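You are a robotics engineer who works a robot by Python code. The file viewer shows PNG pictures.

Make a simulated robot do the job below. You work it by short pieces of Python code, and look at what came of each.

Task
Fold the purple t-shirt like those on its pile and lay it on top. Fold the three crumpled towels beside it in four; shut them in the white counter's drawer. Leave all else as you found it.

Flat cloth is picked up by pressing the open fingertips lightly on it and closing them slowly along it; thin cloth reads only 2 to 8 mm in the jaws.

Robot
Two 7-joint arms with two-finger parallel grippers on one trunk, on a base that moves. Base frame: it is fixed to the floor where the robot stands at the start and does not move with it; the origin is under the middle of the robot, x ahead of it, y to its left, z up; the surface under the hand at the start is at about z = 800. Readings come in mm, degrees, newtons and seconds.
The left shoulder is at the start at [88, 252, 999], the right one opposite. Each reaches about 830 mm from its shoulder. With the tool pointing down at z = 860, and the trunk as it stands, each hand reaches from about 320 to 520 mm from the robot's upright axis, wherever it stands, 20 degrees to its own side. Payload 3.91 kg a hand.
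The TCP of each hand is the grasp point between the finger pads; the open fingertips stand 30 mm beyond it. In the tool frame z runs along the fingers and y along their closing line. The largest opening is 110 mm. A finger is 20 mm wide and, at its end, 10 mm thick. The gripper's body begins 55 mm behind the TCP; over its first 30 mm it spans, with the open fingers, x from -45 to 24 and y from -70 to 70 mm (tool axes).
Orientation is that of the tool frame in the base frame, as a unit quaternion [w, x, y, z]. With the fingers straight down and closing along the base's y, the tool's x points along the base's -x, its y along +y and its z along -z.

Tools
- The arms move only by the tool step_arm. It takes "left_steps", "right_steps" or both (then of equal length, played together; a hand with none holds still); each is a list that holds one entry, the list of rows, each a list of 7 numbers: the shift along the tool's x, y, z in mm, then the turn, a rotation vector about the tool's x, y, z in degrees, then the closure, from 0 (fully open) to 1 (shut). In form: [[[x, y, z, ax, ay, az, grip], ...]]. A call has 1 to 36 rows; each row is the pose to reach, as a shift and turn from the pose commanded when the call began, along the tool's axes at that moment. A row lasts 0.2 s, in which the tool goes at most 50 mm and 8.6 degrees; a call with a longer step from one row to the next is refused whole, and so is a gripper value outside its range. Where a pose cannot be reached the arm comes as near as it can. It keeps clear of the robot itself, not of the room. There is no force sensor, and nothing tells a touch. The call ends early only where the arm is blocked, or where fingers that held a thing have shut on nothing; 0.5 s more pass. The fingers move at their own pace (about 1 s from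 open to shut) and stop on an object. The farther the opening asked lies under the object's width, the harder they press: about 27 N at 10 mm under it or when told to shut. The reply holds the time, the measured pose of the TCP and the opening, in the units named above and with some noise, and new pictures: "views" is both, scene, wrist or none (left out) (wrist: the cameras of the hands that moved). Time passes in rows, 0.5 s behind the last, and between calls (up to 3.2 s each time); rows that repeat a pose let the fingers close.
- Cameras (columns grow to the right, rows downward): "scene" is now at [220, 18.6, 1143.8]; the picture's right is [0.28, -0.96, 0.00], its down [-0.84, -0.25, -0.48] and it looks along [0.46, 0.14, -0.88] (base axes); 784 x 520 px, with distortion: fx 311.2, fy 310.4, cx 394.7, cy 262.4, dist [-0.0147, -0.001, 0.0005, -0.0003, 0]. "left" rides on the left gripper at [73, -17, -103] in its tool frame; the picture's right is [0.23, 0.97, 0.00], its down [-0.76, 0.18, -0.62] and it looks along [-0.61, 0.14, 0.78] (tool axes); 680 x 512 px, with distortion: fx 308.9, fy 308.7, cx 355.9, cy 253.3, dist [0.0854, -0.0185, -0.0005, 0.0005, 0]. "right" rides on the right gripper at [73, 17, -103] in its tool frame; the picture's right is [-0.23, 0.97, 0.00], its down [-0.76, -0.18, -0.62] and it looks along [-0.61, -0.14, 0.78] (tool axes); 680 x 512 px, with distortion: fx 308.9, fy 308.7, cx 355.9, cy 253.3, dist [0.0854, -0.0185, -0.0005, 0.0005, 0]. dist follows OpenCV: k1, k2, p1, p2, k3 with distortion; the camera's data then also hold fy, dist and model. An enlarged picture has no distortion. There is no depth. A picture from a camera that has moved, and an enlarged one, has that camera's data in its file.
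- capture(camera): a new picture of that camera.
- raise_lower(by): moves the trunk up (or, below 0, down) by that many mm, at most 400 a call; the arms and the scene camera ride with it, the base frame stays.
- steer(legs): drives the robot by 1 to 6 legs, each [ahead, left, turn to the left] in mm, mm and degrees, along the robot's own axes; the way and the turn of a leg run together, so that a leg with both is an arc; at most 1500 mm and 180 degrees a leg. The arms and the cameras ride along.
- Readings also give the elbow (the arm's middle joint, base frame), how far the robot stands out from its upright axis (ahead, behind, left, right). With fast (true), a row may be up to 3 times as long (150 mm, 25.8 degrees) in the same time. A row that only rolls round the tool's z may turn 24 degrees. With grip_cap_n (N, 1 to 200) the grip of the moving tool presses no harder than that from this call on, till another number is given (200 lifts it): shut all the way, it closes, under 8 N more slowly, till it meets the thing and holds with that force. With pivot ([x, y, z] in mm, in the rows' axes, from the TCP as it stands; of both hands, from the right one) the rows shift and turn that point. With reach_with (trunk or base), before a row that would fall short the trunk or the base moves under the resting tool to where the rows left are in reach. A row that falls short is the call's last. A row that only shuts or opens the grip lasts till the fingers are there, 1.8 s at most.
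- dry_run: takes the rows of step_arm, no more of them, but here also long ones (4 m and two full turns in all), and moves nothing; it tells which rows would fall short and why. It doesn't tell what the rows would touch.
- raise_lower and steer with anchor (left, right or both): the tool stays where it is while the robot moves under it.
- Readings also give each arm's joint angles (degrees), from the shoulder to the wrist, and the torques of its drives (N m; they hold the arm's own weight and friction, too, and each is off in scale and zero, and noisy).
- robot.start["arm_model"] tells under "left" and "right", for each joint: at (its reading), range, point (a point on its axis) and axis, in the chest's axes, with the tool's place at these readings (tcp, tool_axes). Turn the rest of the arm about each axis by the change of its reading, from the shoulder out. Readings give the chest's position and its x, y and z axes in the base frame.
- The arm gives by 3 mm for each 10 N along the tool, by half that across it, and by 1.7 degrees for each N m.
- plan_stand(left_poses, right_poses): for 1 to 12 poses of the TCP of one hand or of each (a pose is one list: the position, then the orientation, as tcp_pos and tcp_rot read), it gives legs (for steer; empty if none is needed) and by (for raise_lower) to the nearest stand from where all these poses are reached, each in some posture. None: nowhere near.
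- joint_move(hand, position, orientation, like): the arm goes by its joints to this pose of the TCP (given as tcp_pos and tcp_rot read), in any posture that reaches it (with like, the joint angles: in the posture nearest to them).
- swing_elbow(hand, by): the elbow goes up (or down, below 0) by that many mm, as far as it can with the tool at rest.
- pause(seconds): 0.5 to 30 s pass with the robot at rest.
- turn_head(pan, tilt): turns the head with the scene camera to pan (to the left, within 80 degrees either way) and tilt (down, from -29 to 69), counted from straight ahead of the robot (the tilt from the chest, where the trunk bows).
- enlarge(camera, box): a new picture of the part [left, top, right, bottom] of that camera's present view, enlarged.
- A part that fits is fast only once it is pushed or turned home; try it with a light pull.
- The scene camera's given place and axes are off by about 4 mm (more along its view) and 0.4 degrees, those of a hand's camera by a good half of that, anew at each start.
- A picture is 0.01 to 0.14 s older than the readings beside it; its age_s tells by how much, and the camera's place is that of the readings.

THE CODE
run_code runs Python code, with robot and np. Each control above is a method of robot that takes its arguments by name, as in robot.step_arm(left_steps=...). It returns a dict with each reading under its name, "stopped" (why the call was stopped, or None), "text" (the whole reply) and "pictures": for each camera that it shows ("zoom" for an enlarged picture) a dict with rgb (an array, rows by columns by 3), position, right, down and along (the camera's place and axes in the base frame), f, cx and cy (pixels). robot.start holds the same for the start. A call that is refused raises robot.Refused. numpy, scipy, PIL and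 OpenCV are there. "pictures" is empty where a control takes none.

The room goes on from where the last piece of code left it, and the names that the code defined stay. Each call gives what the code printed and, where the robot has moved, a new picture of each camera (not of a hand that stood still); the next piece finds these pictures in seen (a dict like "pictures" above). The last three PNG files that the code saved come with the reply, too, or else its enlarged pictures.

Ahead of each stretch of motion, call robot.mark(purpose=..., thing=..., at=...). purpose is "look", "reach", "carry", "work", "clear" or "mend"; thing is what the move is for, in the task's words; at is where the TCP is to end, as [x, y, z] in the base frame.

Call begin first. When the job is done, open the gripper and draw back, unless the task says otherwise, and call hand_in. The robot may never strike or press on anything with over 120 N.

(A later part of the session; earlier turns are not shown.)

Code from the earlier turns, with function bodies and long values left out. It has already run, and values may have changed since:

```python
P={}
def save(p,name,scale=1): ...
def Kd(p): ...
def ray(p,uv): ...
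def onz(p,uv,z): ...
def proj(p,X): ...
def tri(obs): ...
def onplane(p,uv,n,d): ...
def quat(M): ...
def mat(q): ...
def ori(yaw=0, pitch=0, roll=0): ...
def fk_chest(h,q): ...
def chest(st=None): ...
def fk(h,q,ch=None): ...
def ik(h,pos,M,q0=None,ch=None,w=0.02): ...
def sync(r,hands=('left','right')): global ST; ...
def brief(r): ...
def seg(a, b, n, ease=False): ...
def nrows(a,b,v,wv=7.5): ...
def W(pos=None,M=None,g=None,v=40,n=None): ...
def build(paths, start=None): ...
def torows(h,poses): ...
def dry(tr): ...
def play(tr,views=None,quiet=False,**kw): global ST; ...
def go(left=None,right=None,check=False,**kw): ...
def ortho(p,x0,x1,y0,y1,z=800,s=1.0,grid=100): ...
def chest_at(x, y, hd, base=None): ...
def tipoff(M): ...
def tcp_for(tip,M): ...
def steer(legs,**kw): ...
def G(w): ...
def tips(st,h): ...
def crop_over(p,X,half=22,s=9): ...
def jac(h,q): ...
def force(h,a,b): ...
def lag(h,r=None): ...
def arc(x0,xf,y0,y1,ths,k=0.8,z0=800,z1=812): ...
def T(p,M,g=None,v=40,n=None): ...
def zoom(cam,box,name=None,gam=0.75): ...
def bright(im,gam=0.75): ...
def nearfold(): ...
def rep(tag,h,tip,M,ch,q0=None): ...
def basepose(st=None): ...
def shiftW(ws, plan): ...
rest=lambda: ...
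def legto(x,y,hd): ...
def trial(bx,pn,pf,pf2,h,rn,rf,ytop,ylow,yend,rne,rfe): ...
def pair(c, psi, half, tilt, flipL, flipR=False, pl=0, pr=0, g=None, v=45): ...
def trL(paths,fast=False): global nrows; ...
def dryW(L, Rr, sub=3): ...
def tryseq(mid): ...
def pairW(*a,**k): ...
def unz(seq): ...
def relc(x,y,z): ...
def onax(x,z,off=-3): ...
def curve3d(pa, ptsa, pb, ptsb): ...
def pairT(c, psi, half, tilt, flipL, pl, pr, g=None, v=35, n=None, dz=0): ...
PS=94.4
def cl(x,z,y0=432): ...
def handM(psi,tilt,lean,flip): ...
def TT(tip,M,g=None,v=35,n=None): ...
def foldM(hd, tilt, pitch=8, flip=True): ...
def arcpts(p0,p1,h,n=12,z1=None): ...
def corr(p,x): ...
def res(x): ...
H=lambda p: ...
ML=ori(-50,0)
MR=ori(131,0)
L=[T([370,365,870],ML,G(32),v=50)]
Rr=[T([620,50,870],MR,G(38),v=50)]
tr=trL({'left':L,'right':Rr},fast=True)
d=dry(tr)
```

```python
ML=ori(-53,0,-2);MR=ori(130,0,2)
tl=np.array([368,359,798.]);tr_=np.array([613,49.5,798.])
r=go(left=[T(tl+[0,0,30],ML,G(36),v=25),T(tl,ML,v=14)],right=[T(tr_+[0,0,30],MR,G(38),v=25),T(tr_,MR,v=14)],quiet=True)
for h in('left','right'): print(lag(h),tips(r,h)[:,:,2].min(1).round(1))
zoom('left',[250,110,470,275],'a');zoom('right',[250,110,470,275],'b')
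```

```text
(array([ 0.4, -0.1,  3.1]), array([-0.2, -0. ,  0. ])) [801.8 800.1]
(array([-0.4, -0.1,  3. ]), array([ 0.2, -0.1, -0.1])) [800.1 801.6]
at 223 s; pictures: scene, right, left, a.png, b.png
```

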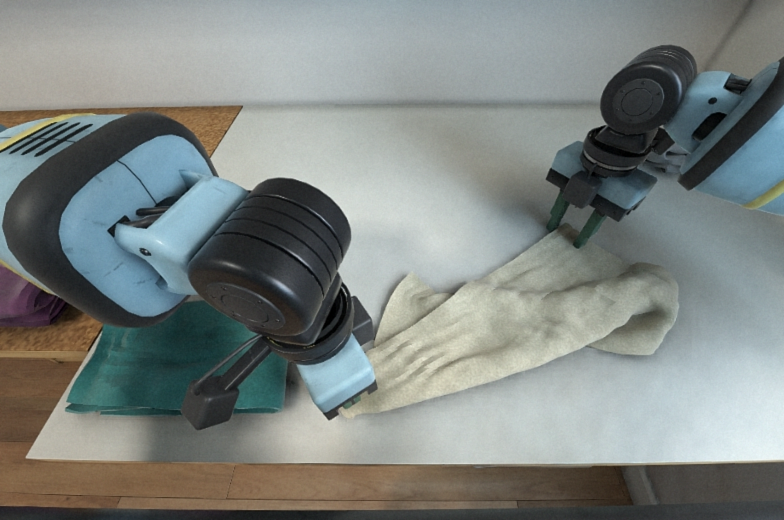

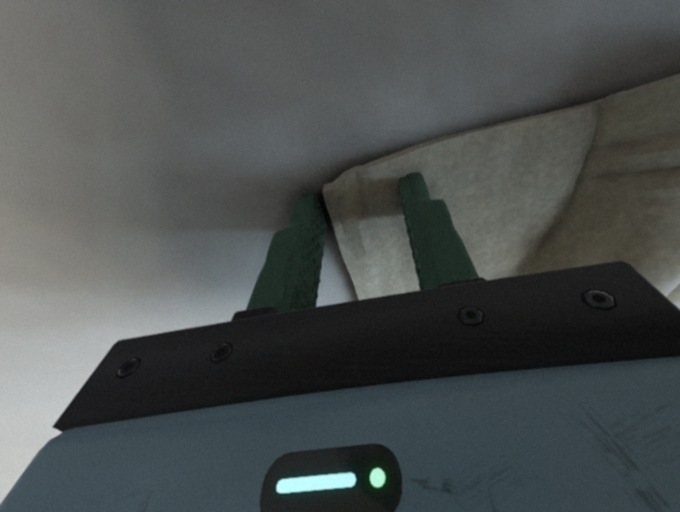

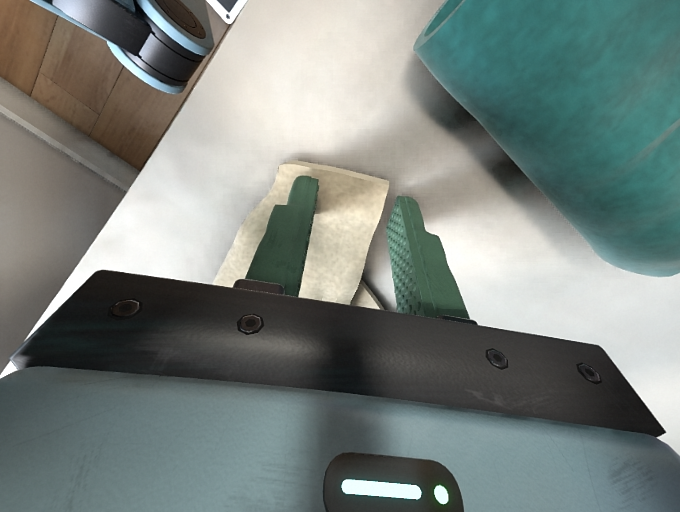

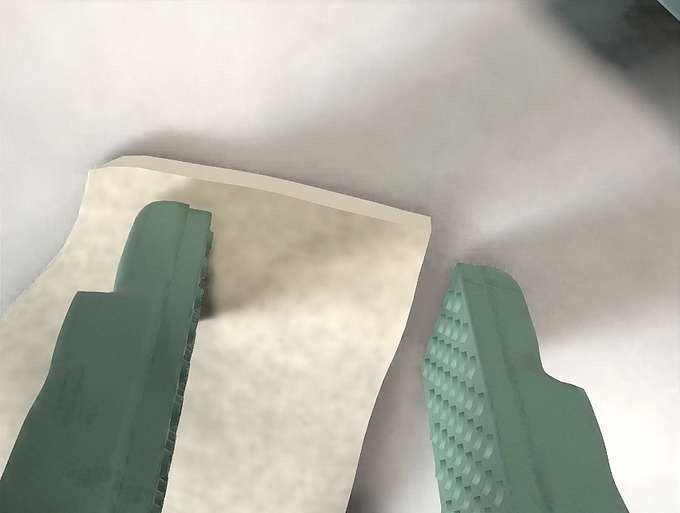

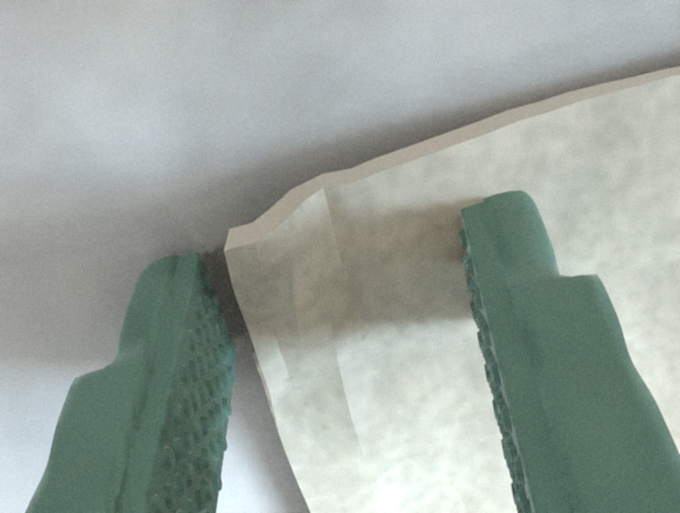

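```python
robot.mark(purpose='work',thing='beige towel, spread it',at=[520,290,1170])
ins=np.array([-0.78,-0.62,0])*4
r=go(left=[T(tl+ins,ML,1.0,n=6),W(n=2)],right=[T(tr_+ins,MR,1.0,n=6),W(n=2)])
L,Rr=unz([pairT([492,205,850],127,196,0,True,0,0,v=28),pairT([510,220,980],115,198,5,True,-8,8,v=38),pairT([520,270,1090],101,199,18,True,-12,12,v=38),pairT([530,330,1155],94.4,200,30,True,-12,12,v=35)])
d=go(left=L,right=Rr,check=True)
if 'every row' in d['text'] and r['left_width']>1.5 and r['right_width']>1.5:
    r=go(left=L,right=Rr,views='both')
```

```text
t 235.3 stopped: None base [34.3, 272.2, 4.8] chest [102.1, 278.1, 1022.8]
  left [365.7, 356.5, 831.7] w 4.2 q [130.4, 24.8, -92.8, 130.8, 94.7, -84.8, 47.9] el [401.8, 666.8, 1039.0] tq [12.0, 0.25, 5.24, -0.51, -0.12, -0.05, 0.0]
  right [610.9, 48.4, 831.4] w 6.4 q [121.2, 46.6, -82.8, 94.8, 88.1, -96.4, -77.3] el [406.1, -173.0, 997.9] tq [16.23, 2.71, 6.78, -1.4, -0.34, -0.81, -0.04]
13 rows; dry: left hand would fall short: row 8, 9, 10, 11, 12, 13 (row 8: the arm would meet the robot's body; short by 4.0 mm and 1.0 degrees; another posture of the arm reaches the last pose; with reach_with the robot looks for a place from which the rows are in reach)
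at 235 s; pictures: scene, right, left
```

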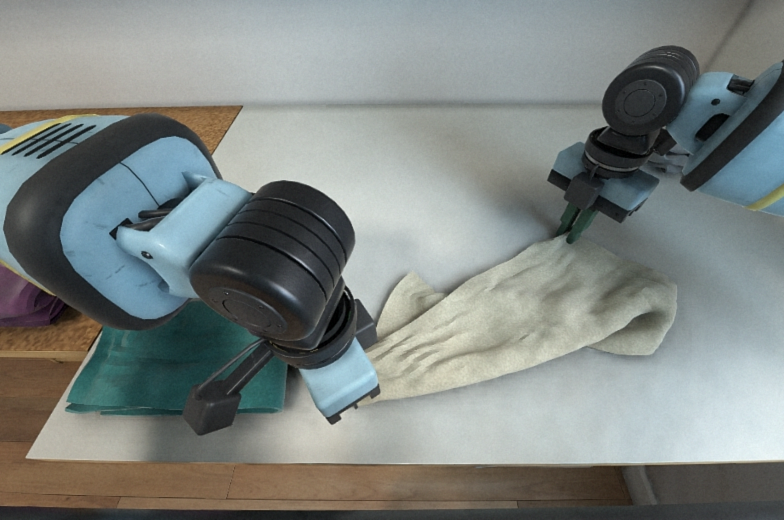

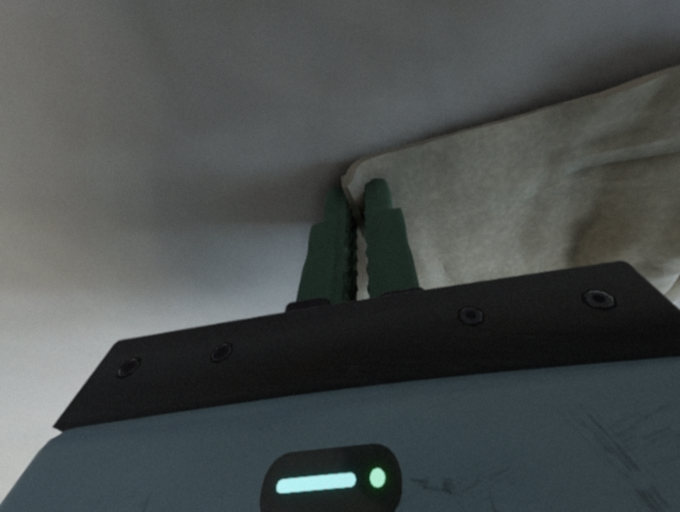

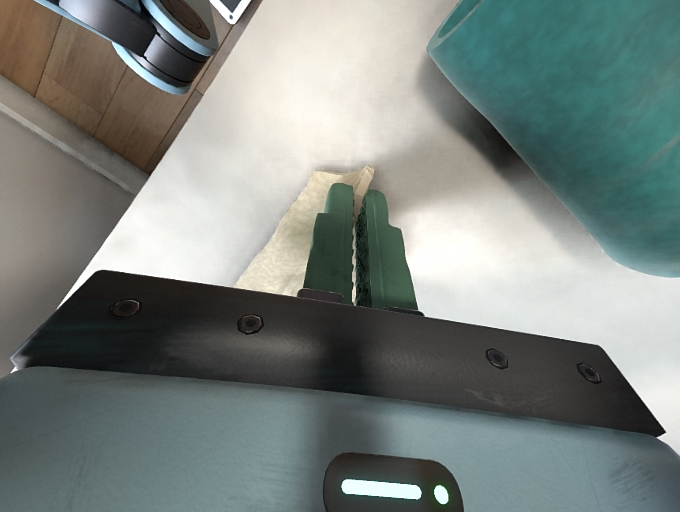

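```python
L,Rr=unz([pairT([500,205,850],125,196,0,True,-3,0,v=28),pairT([535,235,980],108,198,3,True,-15,8,v=38),pairT([550,290,1090],97,199,15,True,-20,12,v=38),pairT([550,340,1155],94.4,200,30,True,-20,12,v=35)])
d=go(left=L,right=Rr,check=True)
if 'every row' in d['text']:
    r=go(left=L,right=Rr,views='both')
```

```text
14 rows; dry: every row is in reach
t 239.1 stopped: None base [34.3, 272.1, 4.8] chest [102.5, 277.6, 1023.6]
  left [520.1, 547.2, 1178.0] w 4.0 q [149.4, 49.6, -62.7, 98.2, 103.0, -98.2, -38.7] el [288.0, 782.1, 1122.0] tq [13.43, -1.83, 6.93, -2.22, -0.42, 0.48, -0.05]
  right [552.0, 133.8, 1179.1] w 4.2 q [154.3, 40.3, -68.1, 98.4, 98.8, -101.1, -29.7] el [386.1, -146.8, 1154.8] tq [15.55, 0.03, 6.81, -4.28, -0.69, -0.2, -0.06]
at 239 s; pictures: scene, right, left
```

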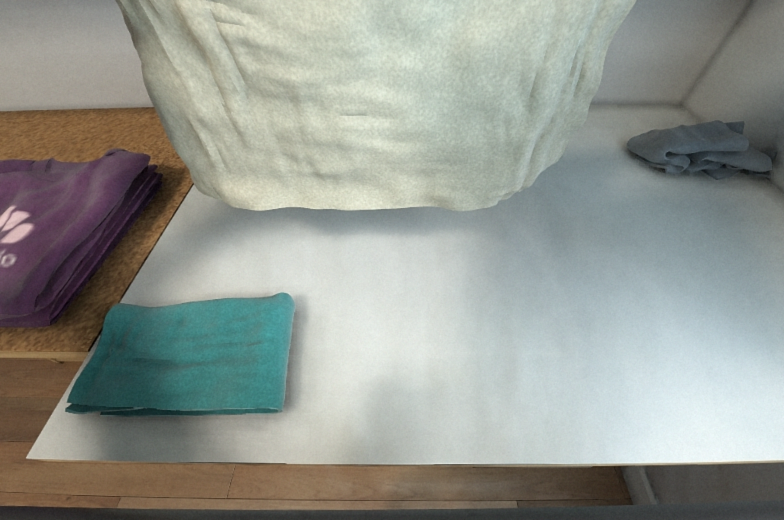

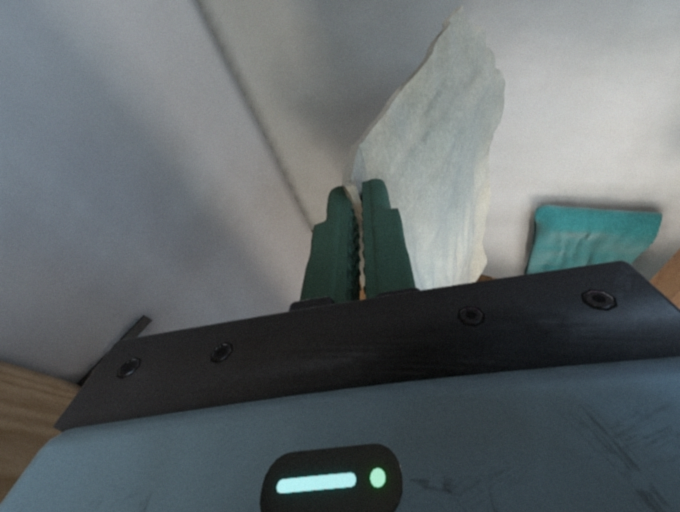

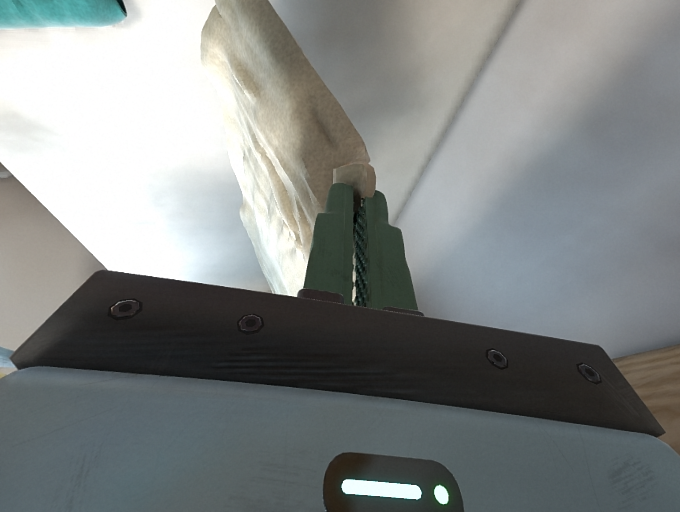

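```python
robot.mark(purpose='work',thing='beige towel, lay flat and fold in half',at=[360,190,840])
r=steer([legto(-105,268,4.4)])
y0=182
L,Rr=unz([pairT(cl(335,1125,y0+15),PS,201,10,True,-20,12,v=38),pairT(cl(305,1078,y0),PS,202,4,True,-20,12,v=28),pairT(cl(350,1062,y0),PS,202,4,True,-20,12,v=20),pairT(cl(410,1035,y0),PS,202,4,True,-20,12,v=22),pairT(cl(495,960,y0),PS,202,3,True,-20,12,v=28),pairT(cl(555,885,y0),PS,202,3,True,-20,12,v=28)])
d=go(left=L,right=Rr,check=True)
if 'every row' in d['text']:
    r=go(left=L,right=Rr,views='both');P['s34']=r['pictures']['scene']
    save(bright(ortho(H(P['s34']),250,650,-100,470,804,2,20),1),'a')
```

```text
t 240.8 stopped: None base [-105.0, 270.2, 4.3] chest [-36.1, 273.4, 1023.7]
  left [382.7, 539.9, 1178.4] w 4.0 q [149.4, 49.6, -62.6, 98.4, 103.0, -98.3, -38.6] el [154.2, 776.9, 1122.3] tq [13.44, -2.14, 6.84, -2.13, -0.53, 0.62, -0.05]
  right [412.3, 126.4, 1179.2] w 4.2 q [154.3, 40.3, -68.1, 98.4, 98.8, -101.1, -29.7] el [244.1, -153.0, 1154.9] tq [15.94, 0.1, 6.75, -4.1, -0.76, -0.17, 0.0]
23 rows; dry: left hand would fall short: row 6, 7, 8, 9 (row 6: the arm would meet the robot's body; short by 15.0 mm and 2.0 degrees; another posture of the arm reaches the last pose; with reach_with the robot looks for a place from which the rows are in reach)
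at 241 s; pictures: scene, right, left
```

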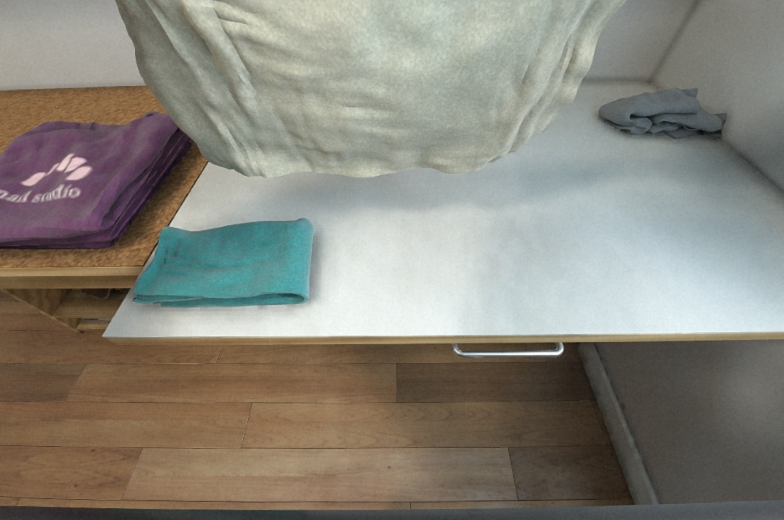

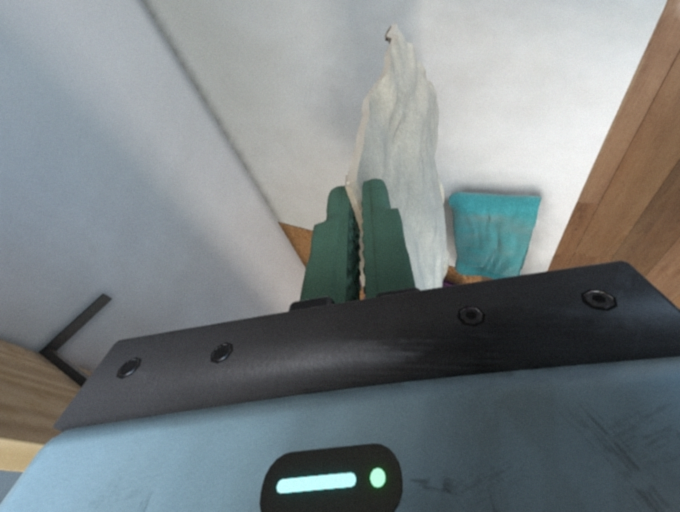

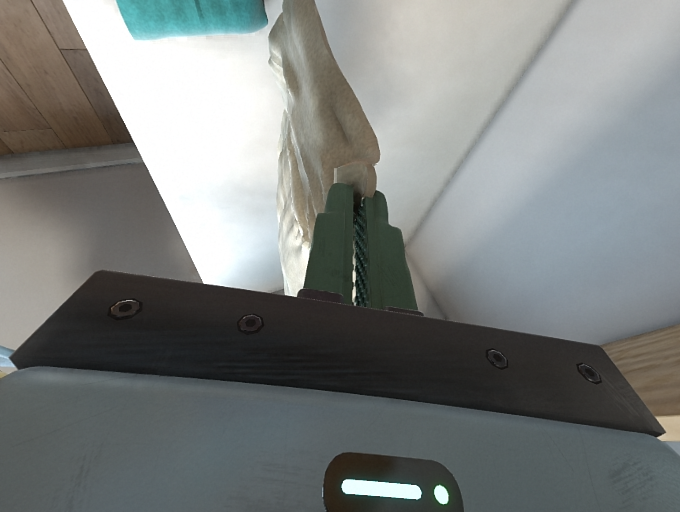

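```python
y0=184
L,Rr=unz([pairT(cl(345,1125,y0+25),PS,201,8,True,-28,12,v=35),pairT(cl(318,1080,y0),PS,202,0,True,-30,12,v=25),pairT(cl(360,1062,y0),PS,202,0,True,-28,12,v=20),pairT(cl(420,1035,y0),PS,202,2,True,-24,12,v=22),pairT(cl(500,960,y0),PS,202,3,True,-20,12,v=28),pairT(cl(558,885,y0),PS,202,3,True,-20,12,v=28)])
d=go(left=L,right=Rr,check=True)
if 'every row' in d['text']:
    r=go(left=L,right=Rr,views='both');P['s34']=r['pictures']['scene']
    save(bright(ortho(H(P['s34']),250,650,-100,470,804,2,20),1),'a')
```

```text
21 rows; dry: every row is in reach
t 249.3 stopped: None base [-105.4, 270.2, 4.3] chest [-36.0, 273.5, 1024.1]
  left [541.8, 410.3, 911.0] w 3.8 q [126.8, 21.2, -78.4, 64.9, 98.5, -85.5, -46.4] el [275.1, 641.8, 1028.0] tq [20.85, 0.47, 8.1, 0.09, -0.06, 0.11, -0.03]
  right [572.0, -7.1, 912.1] w 4.2 q [131.4, 41.3, -85.5, 63.0, 100.5, -92.5, -67.5] el [279.9, -153.9, 1045.1] tq [21.25, 0.63, 7.6, -1.31, -0.22, -0.56, -0.01]
at 249 s; pictures: scene, right, left, a.png
```

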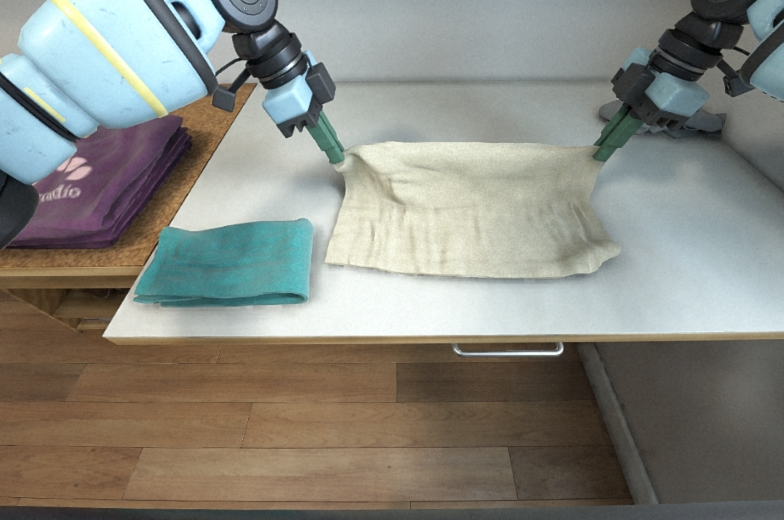

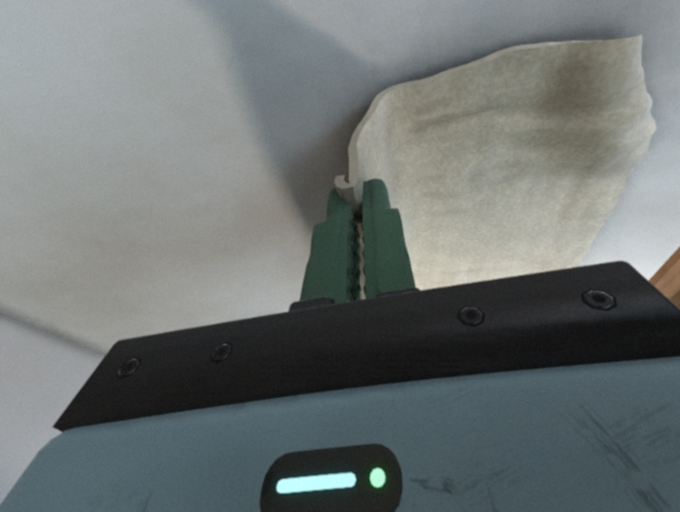

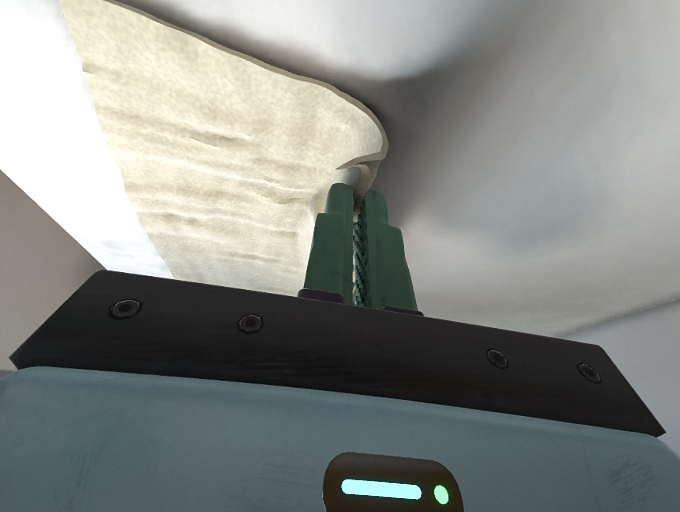

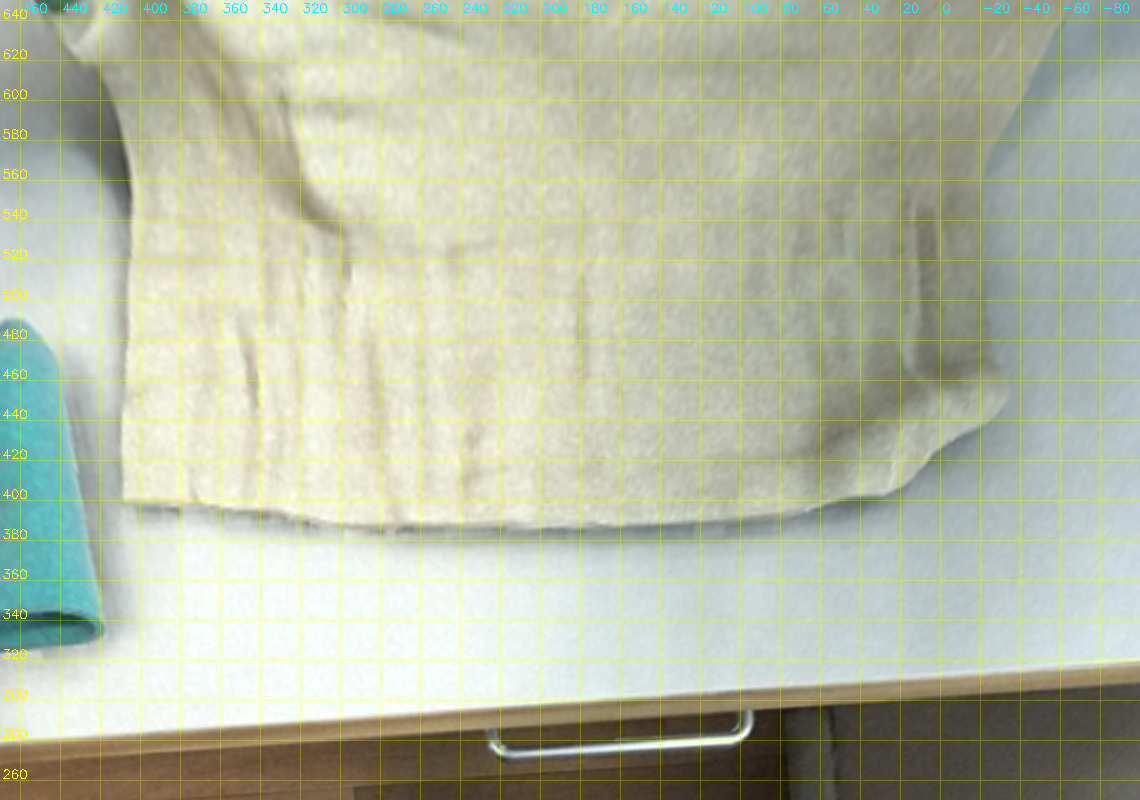

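```python
P['r34']=seen['right']
za=zoom('scene',[545,215,645,282],'a',1);zb=zoom('right',[500,10,680,190],'b',1)
print(tri([(H(P['s34']),(620,249)),(P['r34'],(641,37))]),tri([(H(P['s34']),(595,271)),(P['r34'],(655,125))]))
```

```text
(array([436.3, -22.6, 818.8]), [3.2, 3.2]) (array([398.7,  26.7, 814.8]), [0.4, 0.4])
at 249 s; pictures: a.png, b.png
```

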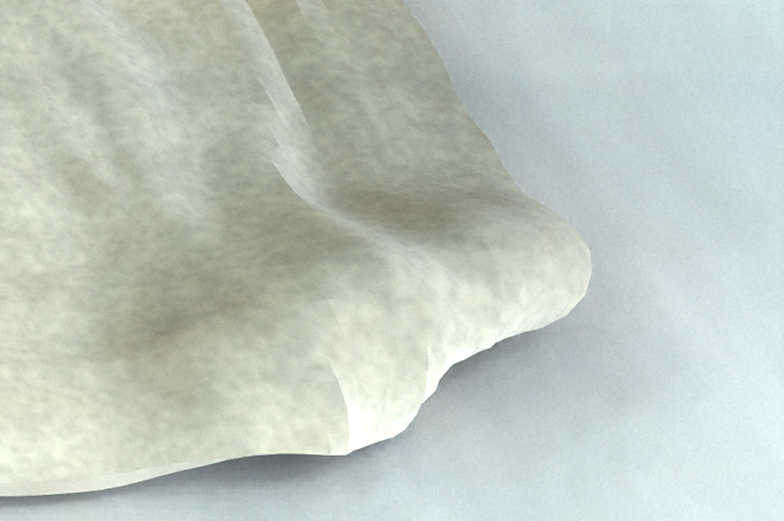

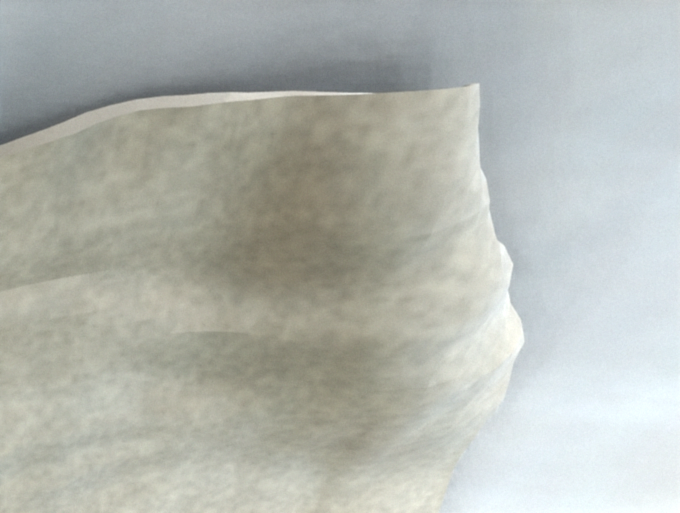

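```python
def foldback(l0,r0,l1,r1,psi,ll,lr,h=120,tend=36):
    Ls=[];Rs=[]
    for s,zz,t in((0.27,0.96,8),(0.53,1.0,16),(0.79,0.76,26),(0.95,0.42,32),(1.0,0.14,tend)):
        for a,b,o,lean,fl in((l0,l1,Ls,ll,True),(r0,r1,Rs,lr,False)):
            p=np.array(a)+(np.array(b)-np.array(a))*s;o.append(TT([p[0],p[1],800+h*zz],handM(psi,t,lean,fl),v=24))
    return Ls,Rs
L,Rr=foldback([542,401],[573,-1],[386,392],[388,-10],92,-20,12,h=122,tend=38)
d=go(left=L,right=Rr,check=True)
if 'every row' in d['text']:
    r=go(left=L,right=Rr,views='both')
    save(bright(ortho(H(r['pictures']['scene']),250,650,-100,470,808,2,20),1),'a')
```

```text
14 rows; dry: every row is in reach
t 252.9 stopped: None base [-105.4, 270.2, 4.3] chest [-35.9, 273.5, 1024.0]
  left [371.2, 400.7, 837.5] w 3.8 q [116.1, 46.3, -87.5, 133.9, 47.0, -68.2, -5.2] el [194.0, 764.1, 975.1] tq [14.19, 0.76, 8.43, 0.04, -0.63, 0.3, -0.14]
  right [370.7, -15.7, 838.1] w 4.2 q [119.4, 87.0, -90.6, 140.6, 57.3, -56.1, -28.7] el [70.2, -302.8, 1007.0] tq [8.95, 3.2, 7.38, -0.77, -0.76, -0.05, -0.06]
at 253 s; pictures: scene, right, left, a.png
```

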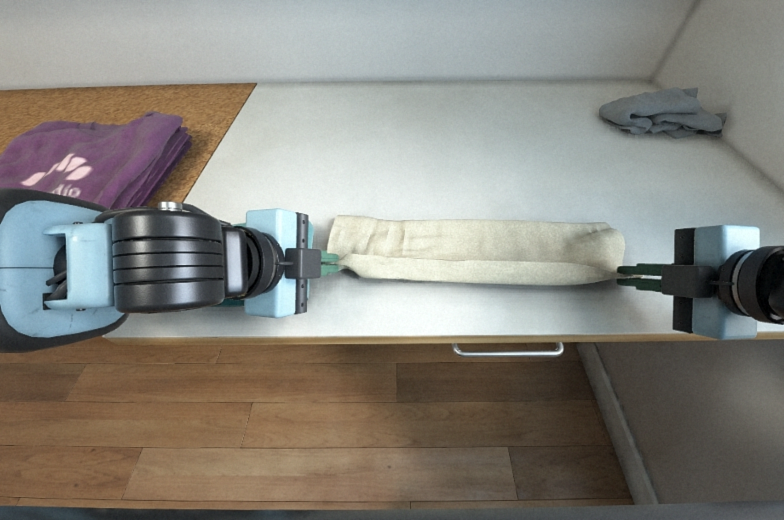

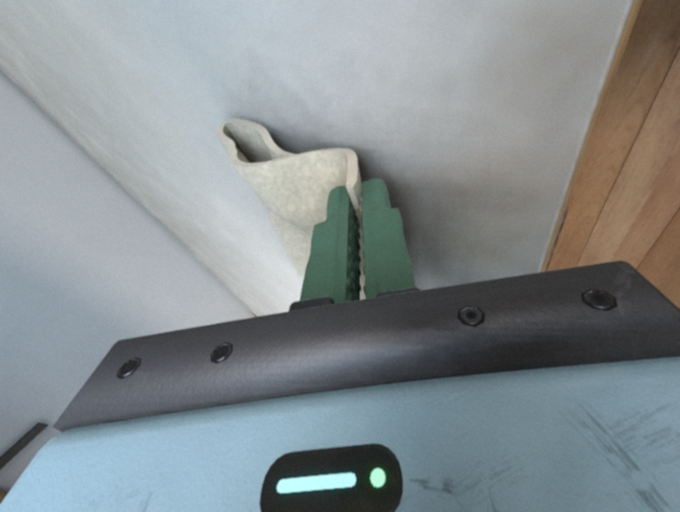

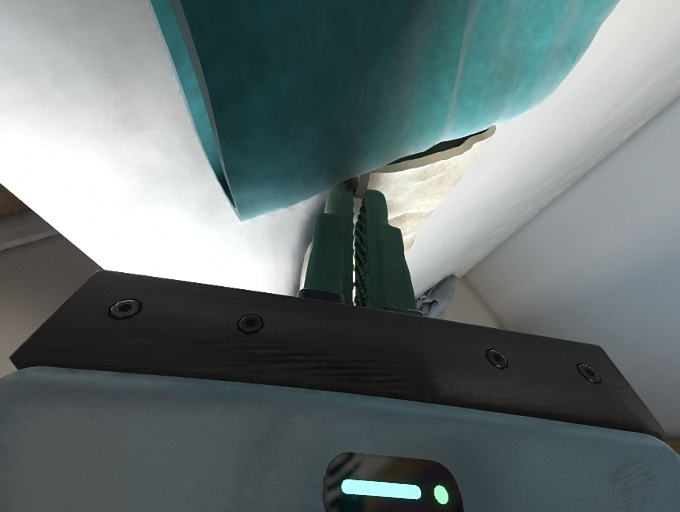

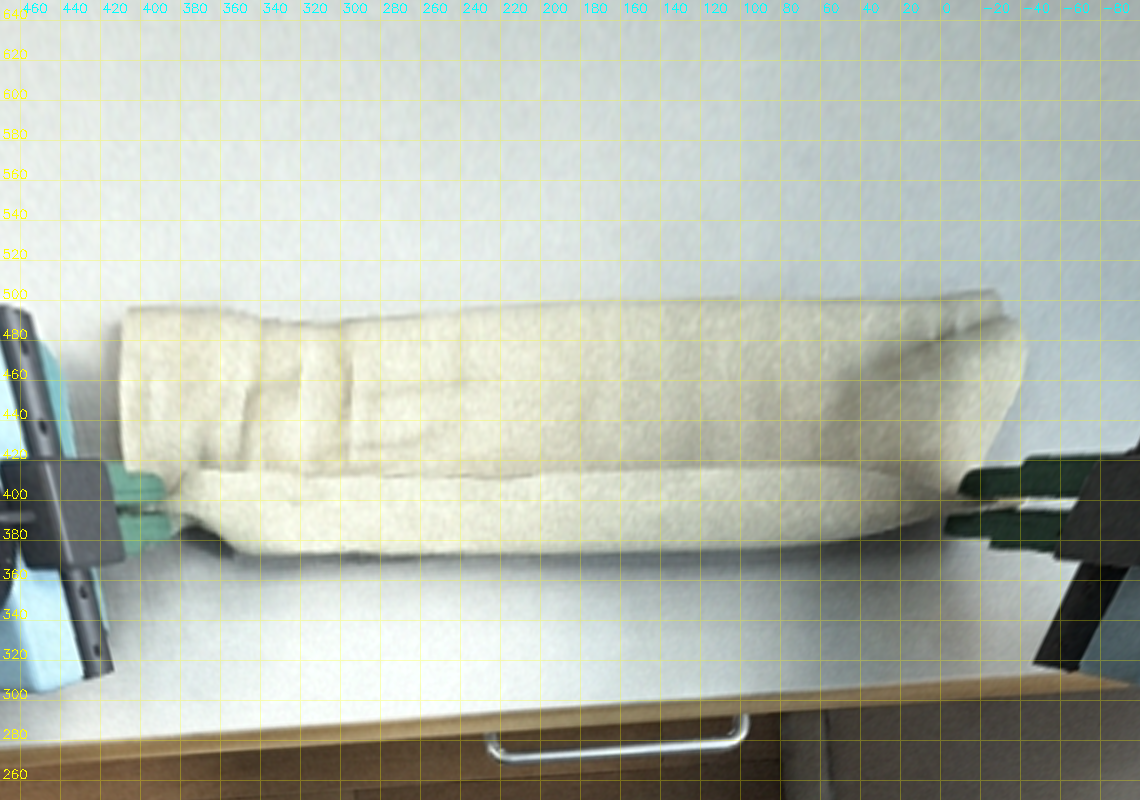

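```python
robot.mark(purpose='mend',thing='beige towel, first fold',at=[410,190,840])
pts=[(415,858,28),(475,895,14),(545,893,4),(560,878,2),(520,898,6),(478,892,16),(442,866,28),(420,838,34),(410,817,38)]
L=[TT([x-2-0.06*(x-410)*0.9,392+0.05*(x-410),z],handM(92,t,-16,True),v=32) for x,z,t in pts];Rr=[TT([x+2+0.06*(x-410)*0.9,-10+0.05*(x-410),z],handM(92,t,8,False),v=32) for x,z,t in pts]
d=go(left=L,right=Rr,check=True)
if 'every row' in d['text']:
    r=go(left=L,right=Rr,views='both')
    save(bright(ortho(H(r['pictures']['scene']),250,650,-100,470,808,2,20),1),'a')
```

```text
18 rows; dry: every row is in reach
t 257.0 stopped: None base [-105.4, 270.2, 4.3] chest [-35.9, 273.6, 1024.1]
  left [393.1, 398.9, 838.5] w 3.5 q [120.3, 42.7, -90.8, 129.5, 48.0, -69.9, -3.8] el [210.0, 749.0, 989.9] tq [13.91, 0.05, 8.2, 0.11, -0.8, 0.17, 0.03]
  right [395.1, -14.4, 838.4] w 4.2 q [119.5, 81.6, -89.7, 137.1, 55.5, -61.3, -26.1] el [100.9, -295.0, 1004.9] tq [11.0, 2.47, 7.85, -1.52, -0.6, -0.3, -0.08]
at 257 s; pictures: scene, right, left, a.png
```

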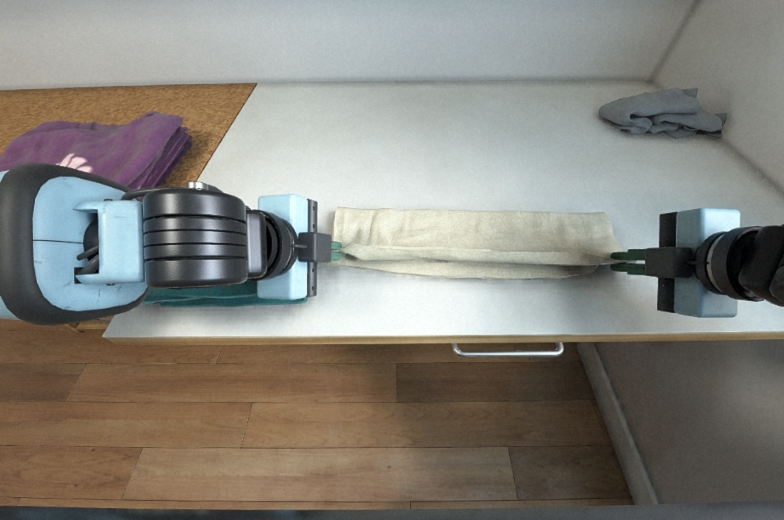

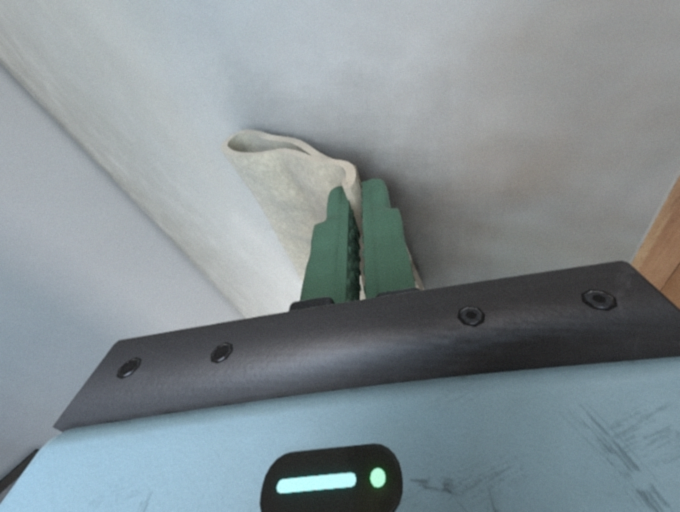

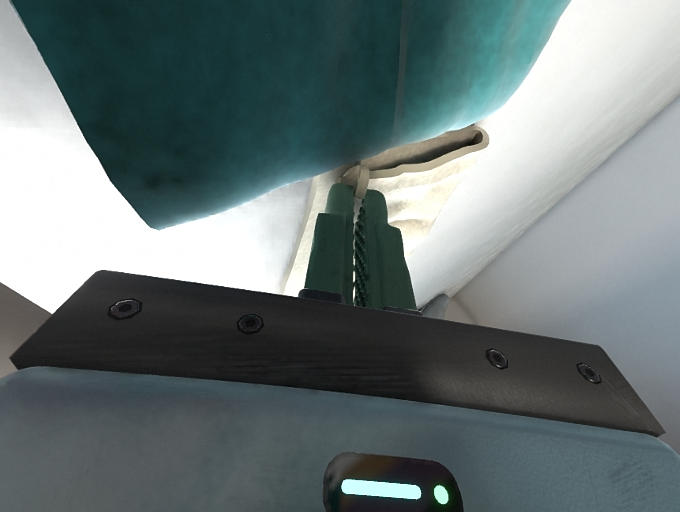

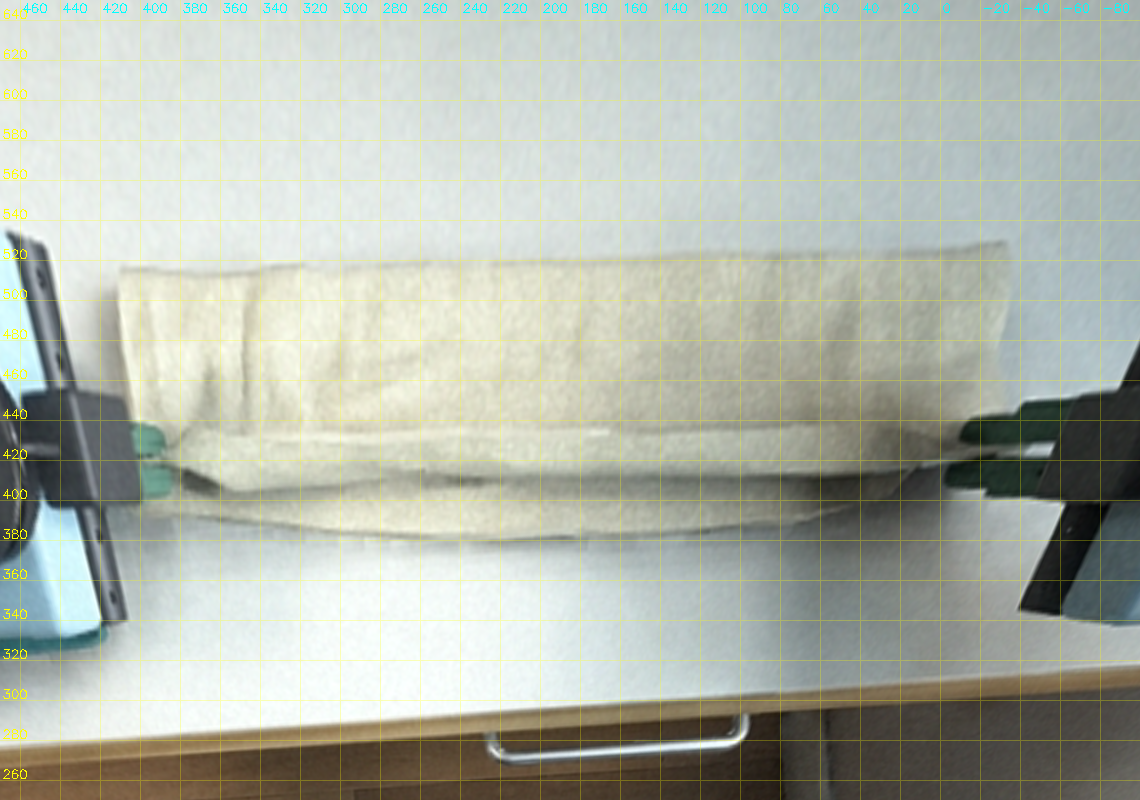

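```python
robot.mark(purpose='clear',thing='beige towel, held edge',at=[470,-15,890])
L=[TT([403,392,818],handM(92,33,-14,True),G(18),n=3),TT([372,394,822],handM(92,18,-10,True),v=16),TT([385,420,900],handM(92,5,-8,True),G(40),v=40),TT([430,560,960],handM(92,0,0,True),v=45)]
Rr=[TT([407,-10,818],handM(92,33,6,False),G(18),n=3),TT([376,-12,822],handM(92,16,4,False),v=16),TT([410,-14,885],handM(65,4,0,False),G(44),v=40),TT([468,-14,870],foldM(2,4,5,False),v=45)]
tr=build({'left':L,'right':Rr});d=dry(tr)
if 'every row' in d['text']:
    r=play(tr,views='both');P['s35']=r['pictures']['scene'];P['r35']=r['pictures']['right']
    save(bright(ortho(H(P['s35']),250,650,-100,470,808,2,20),1),'a');save(bright(ortho(P['r35'],340,580,-100,100,808,3.5,20),1),'b')
```

```text
20 rows; dry: every row is in reach
t 261.6 stopped: None base [-105.4, 270.2, 4.3] chest [-35.8, 273.4, 1023.5]
  left [431.3, 559.9, 988.0] w 40.6 q [142.0, 42.5, -86.2, 89.1, 102.6, -104.9, -43.3] el [200.0, 746.9, 1091.2] tq [16.65, -1.51, 8.7, -0.93, -0.14, 0.06, 0.05]
  right [465.8, -16.5, 897.3] w 43.6 q [133.9, 58.0, -89.1, 99.4, 95.3, -91.2, 44.2] el [217.0, -228.0, 1043.0] tq [16.68, 0.66, 9.19, -1.71, -0.16, -0.48, -0.09]
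at 262 s; pictures: scene, right, left, a.png, b.png
```

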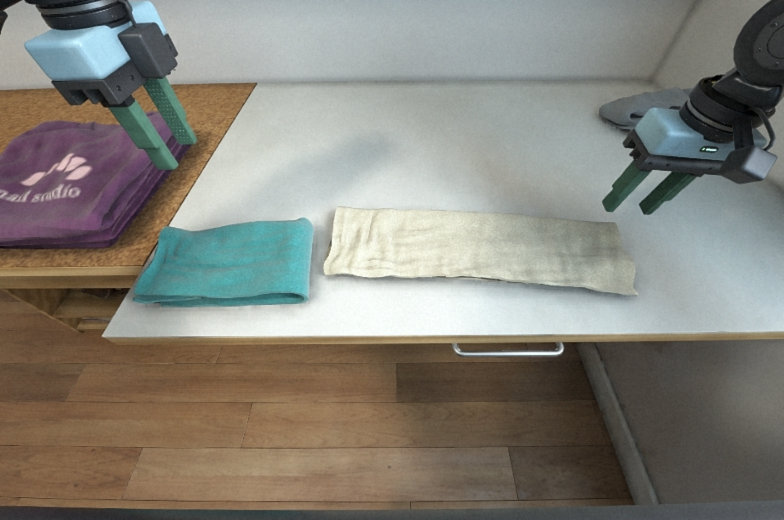

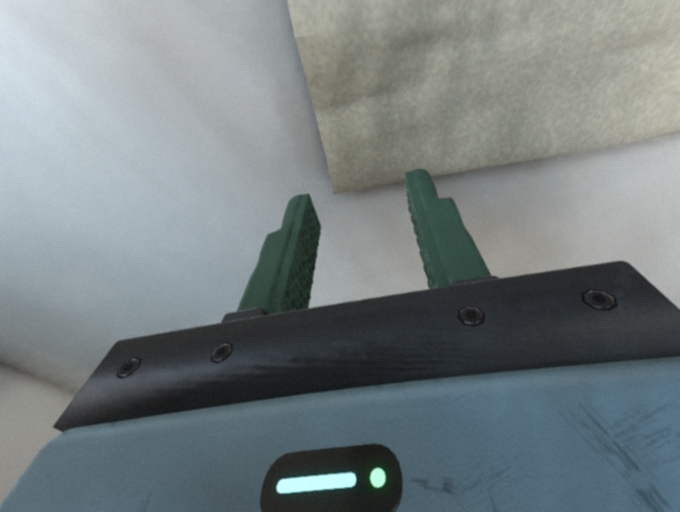

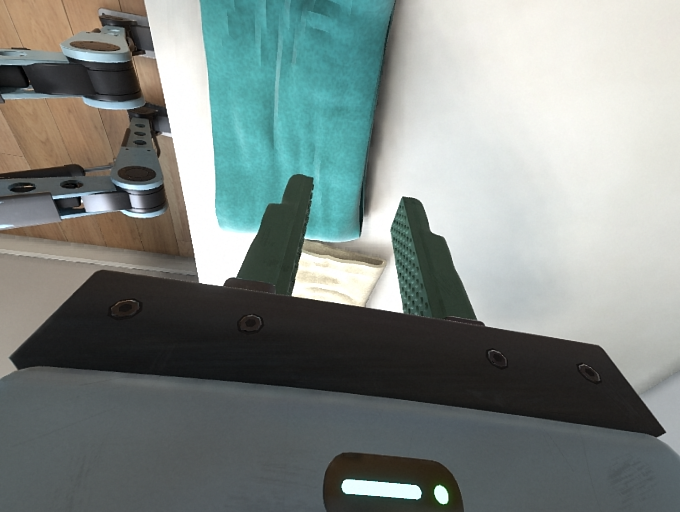

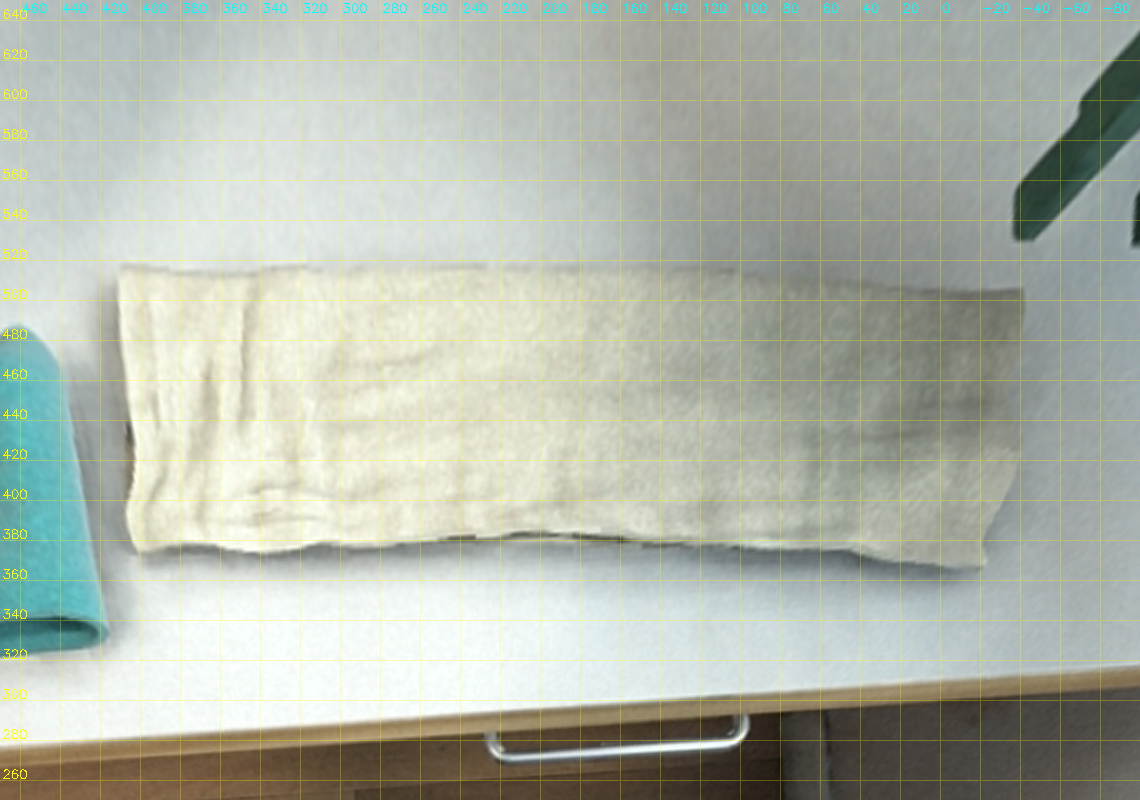

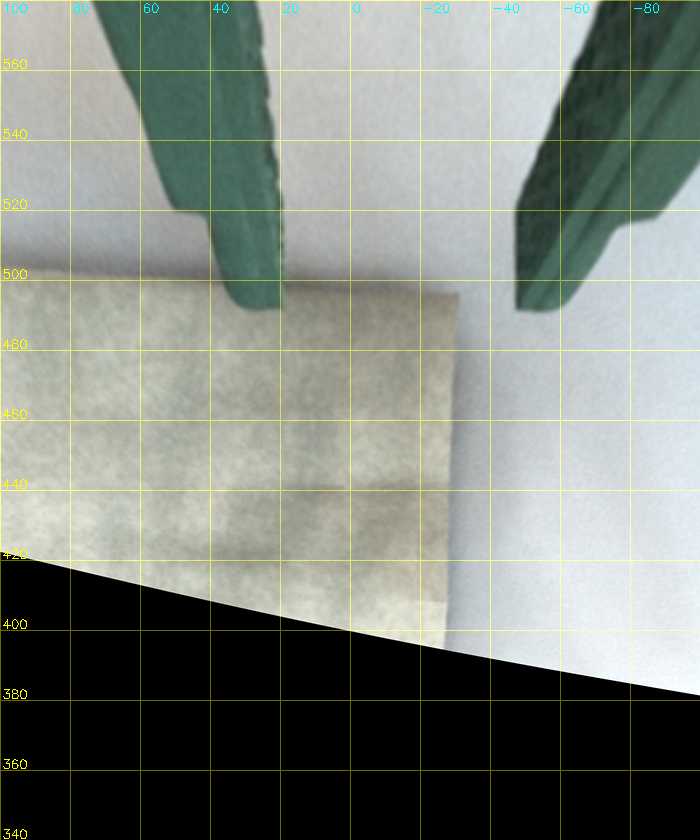

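```python
robot.mark(purpose='work',thing='beige towel, second fold',at=[466,375,845])
M1=foldM(-2,4,5,False)
Rr=[TT([450,-15,835],M1,G(44),v=30),TT([450,-15,801.5],M1,v=15)]
Rc=[TT([450,-7,801],foldM(-2,3,5,False),1.0,n=6),W(n=2)]
Ra=[TT(p,foldM(-2,3-30*s,5+5*s,False),v=42) for p,s in arcpts([450,-7,801],[465,368,822],145,14)]
d=go(right=Rr+Rc+Ra,check=True)
if 'every row' in d['text']:
    r=go(right=Rr,views='wrist');print(lag('right'),tips(r,'right')[:,:,2].min(1).round(1))
```

```text
27 rows; dry: right hand would fall short: row 26, 27 (row 26: the arm would meet the robot's body; short by 37.0 mm and 2.0 degrees; no clear posture reaches the last pose from here; it does with the base 71.0 mm ahead and 71.0 to the left; it does with the tool turned by [15.0, 1.0, 2.0] degrees about the base axes; with reach_with the robot looks for a place from which the rows are in reach)
at 262 s; pictures: scene
```

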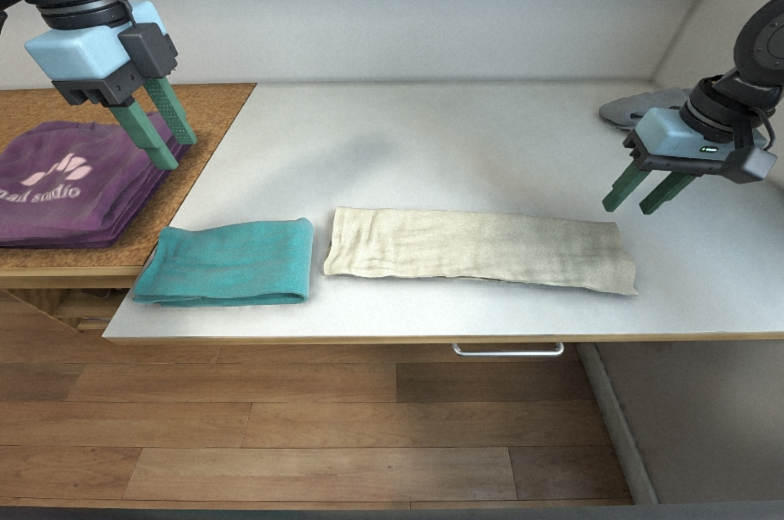

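```python
Ra=[TT(p,foldM(-2,3-16*s,5+5*s,False),v=42) for p,s in arcpts([450,-7,801],[465,366,822],145,14)]
Rel=[TT([465,370,823],foldM(-2,-11,10,False),G(18),n=3),TT([466,415,823],foldM(-2,0,10,False),v=15),TT([470,415,870],foldM(-2,4,10,False),G(40),v=30)]
d=go(right=Rr+Rc+Ra+Rel,check=True)
if 'every row' in d['text']:
    r=go(right=Rr,views='wrist');print(lag('right'),tips(r,'right')[:,:,2].min(1).round(1))
```

```text
35 rows; dry: every row is in reach
t 263.0 stopped: None base [-105.4, 270.1, 4.3] chest [-36.6, 273.6, 1023.7]
  left [430.6, 560.2, 988.5] w 40.6 q [141.9, 42.5, -86.2, 89.1, 102.6, -104.9, -43.3] el [200.0, 746.9, 1091.2] tq [17.08, -1.38, 8.54, -1.6, -0.1, 0.06, 0.0]
  right [446.7, -16.4, 832.5] w 43.4 q [126.8, 61.3, -90.7, 105.7, 89.7, -84.2, 50.6] el [204.0, -240.1, 1016.9] tq [12.54, 1.34, 6.42, -1.23, -0.08, -0.54, -0.12]
(array([-0.8,  0.5,  3.2]), array([ 0.1, -0.1,  0.2])) [799.5 803.4]
at 263 s; pictures: scene, right
```

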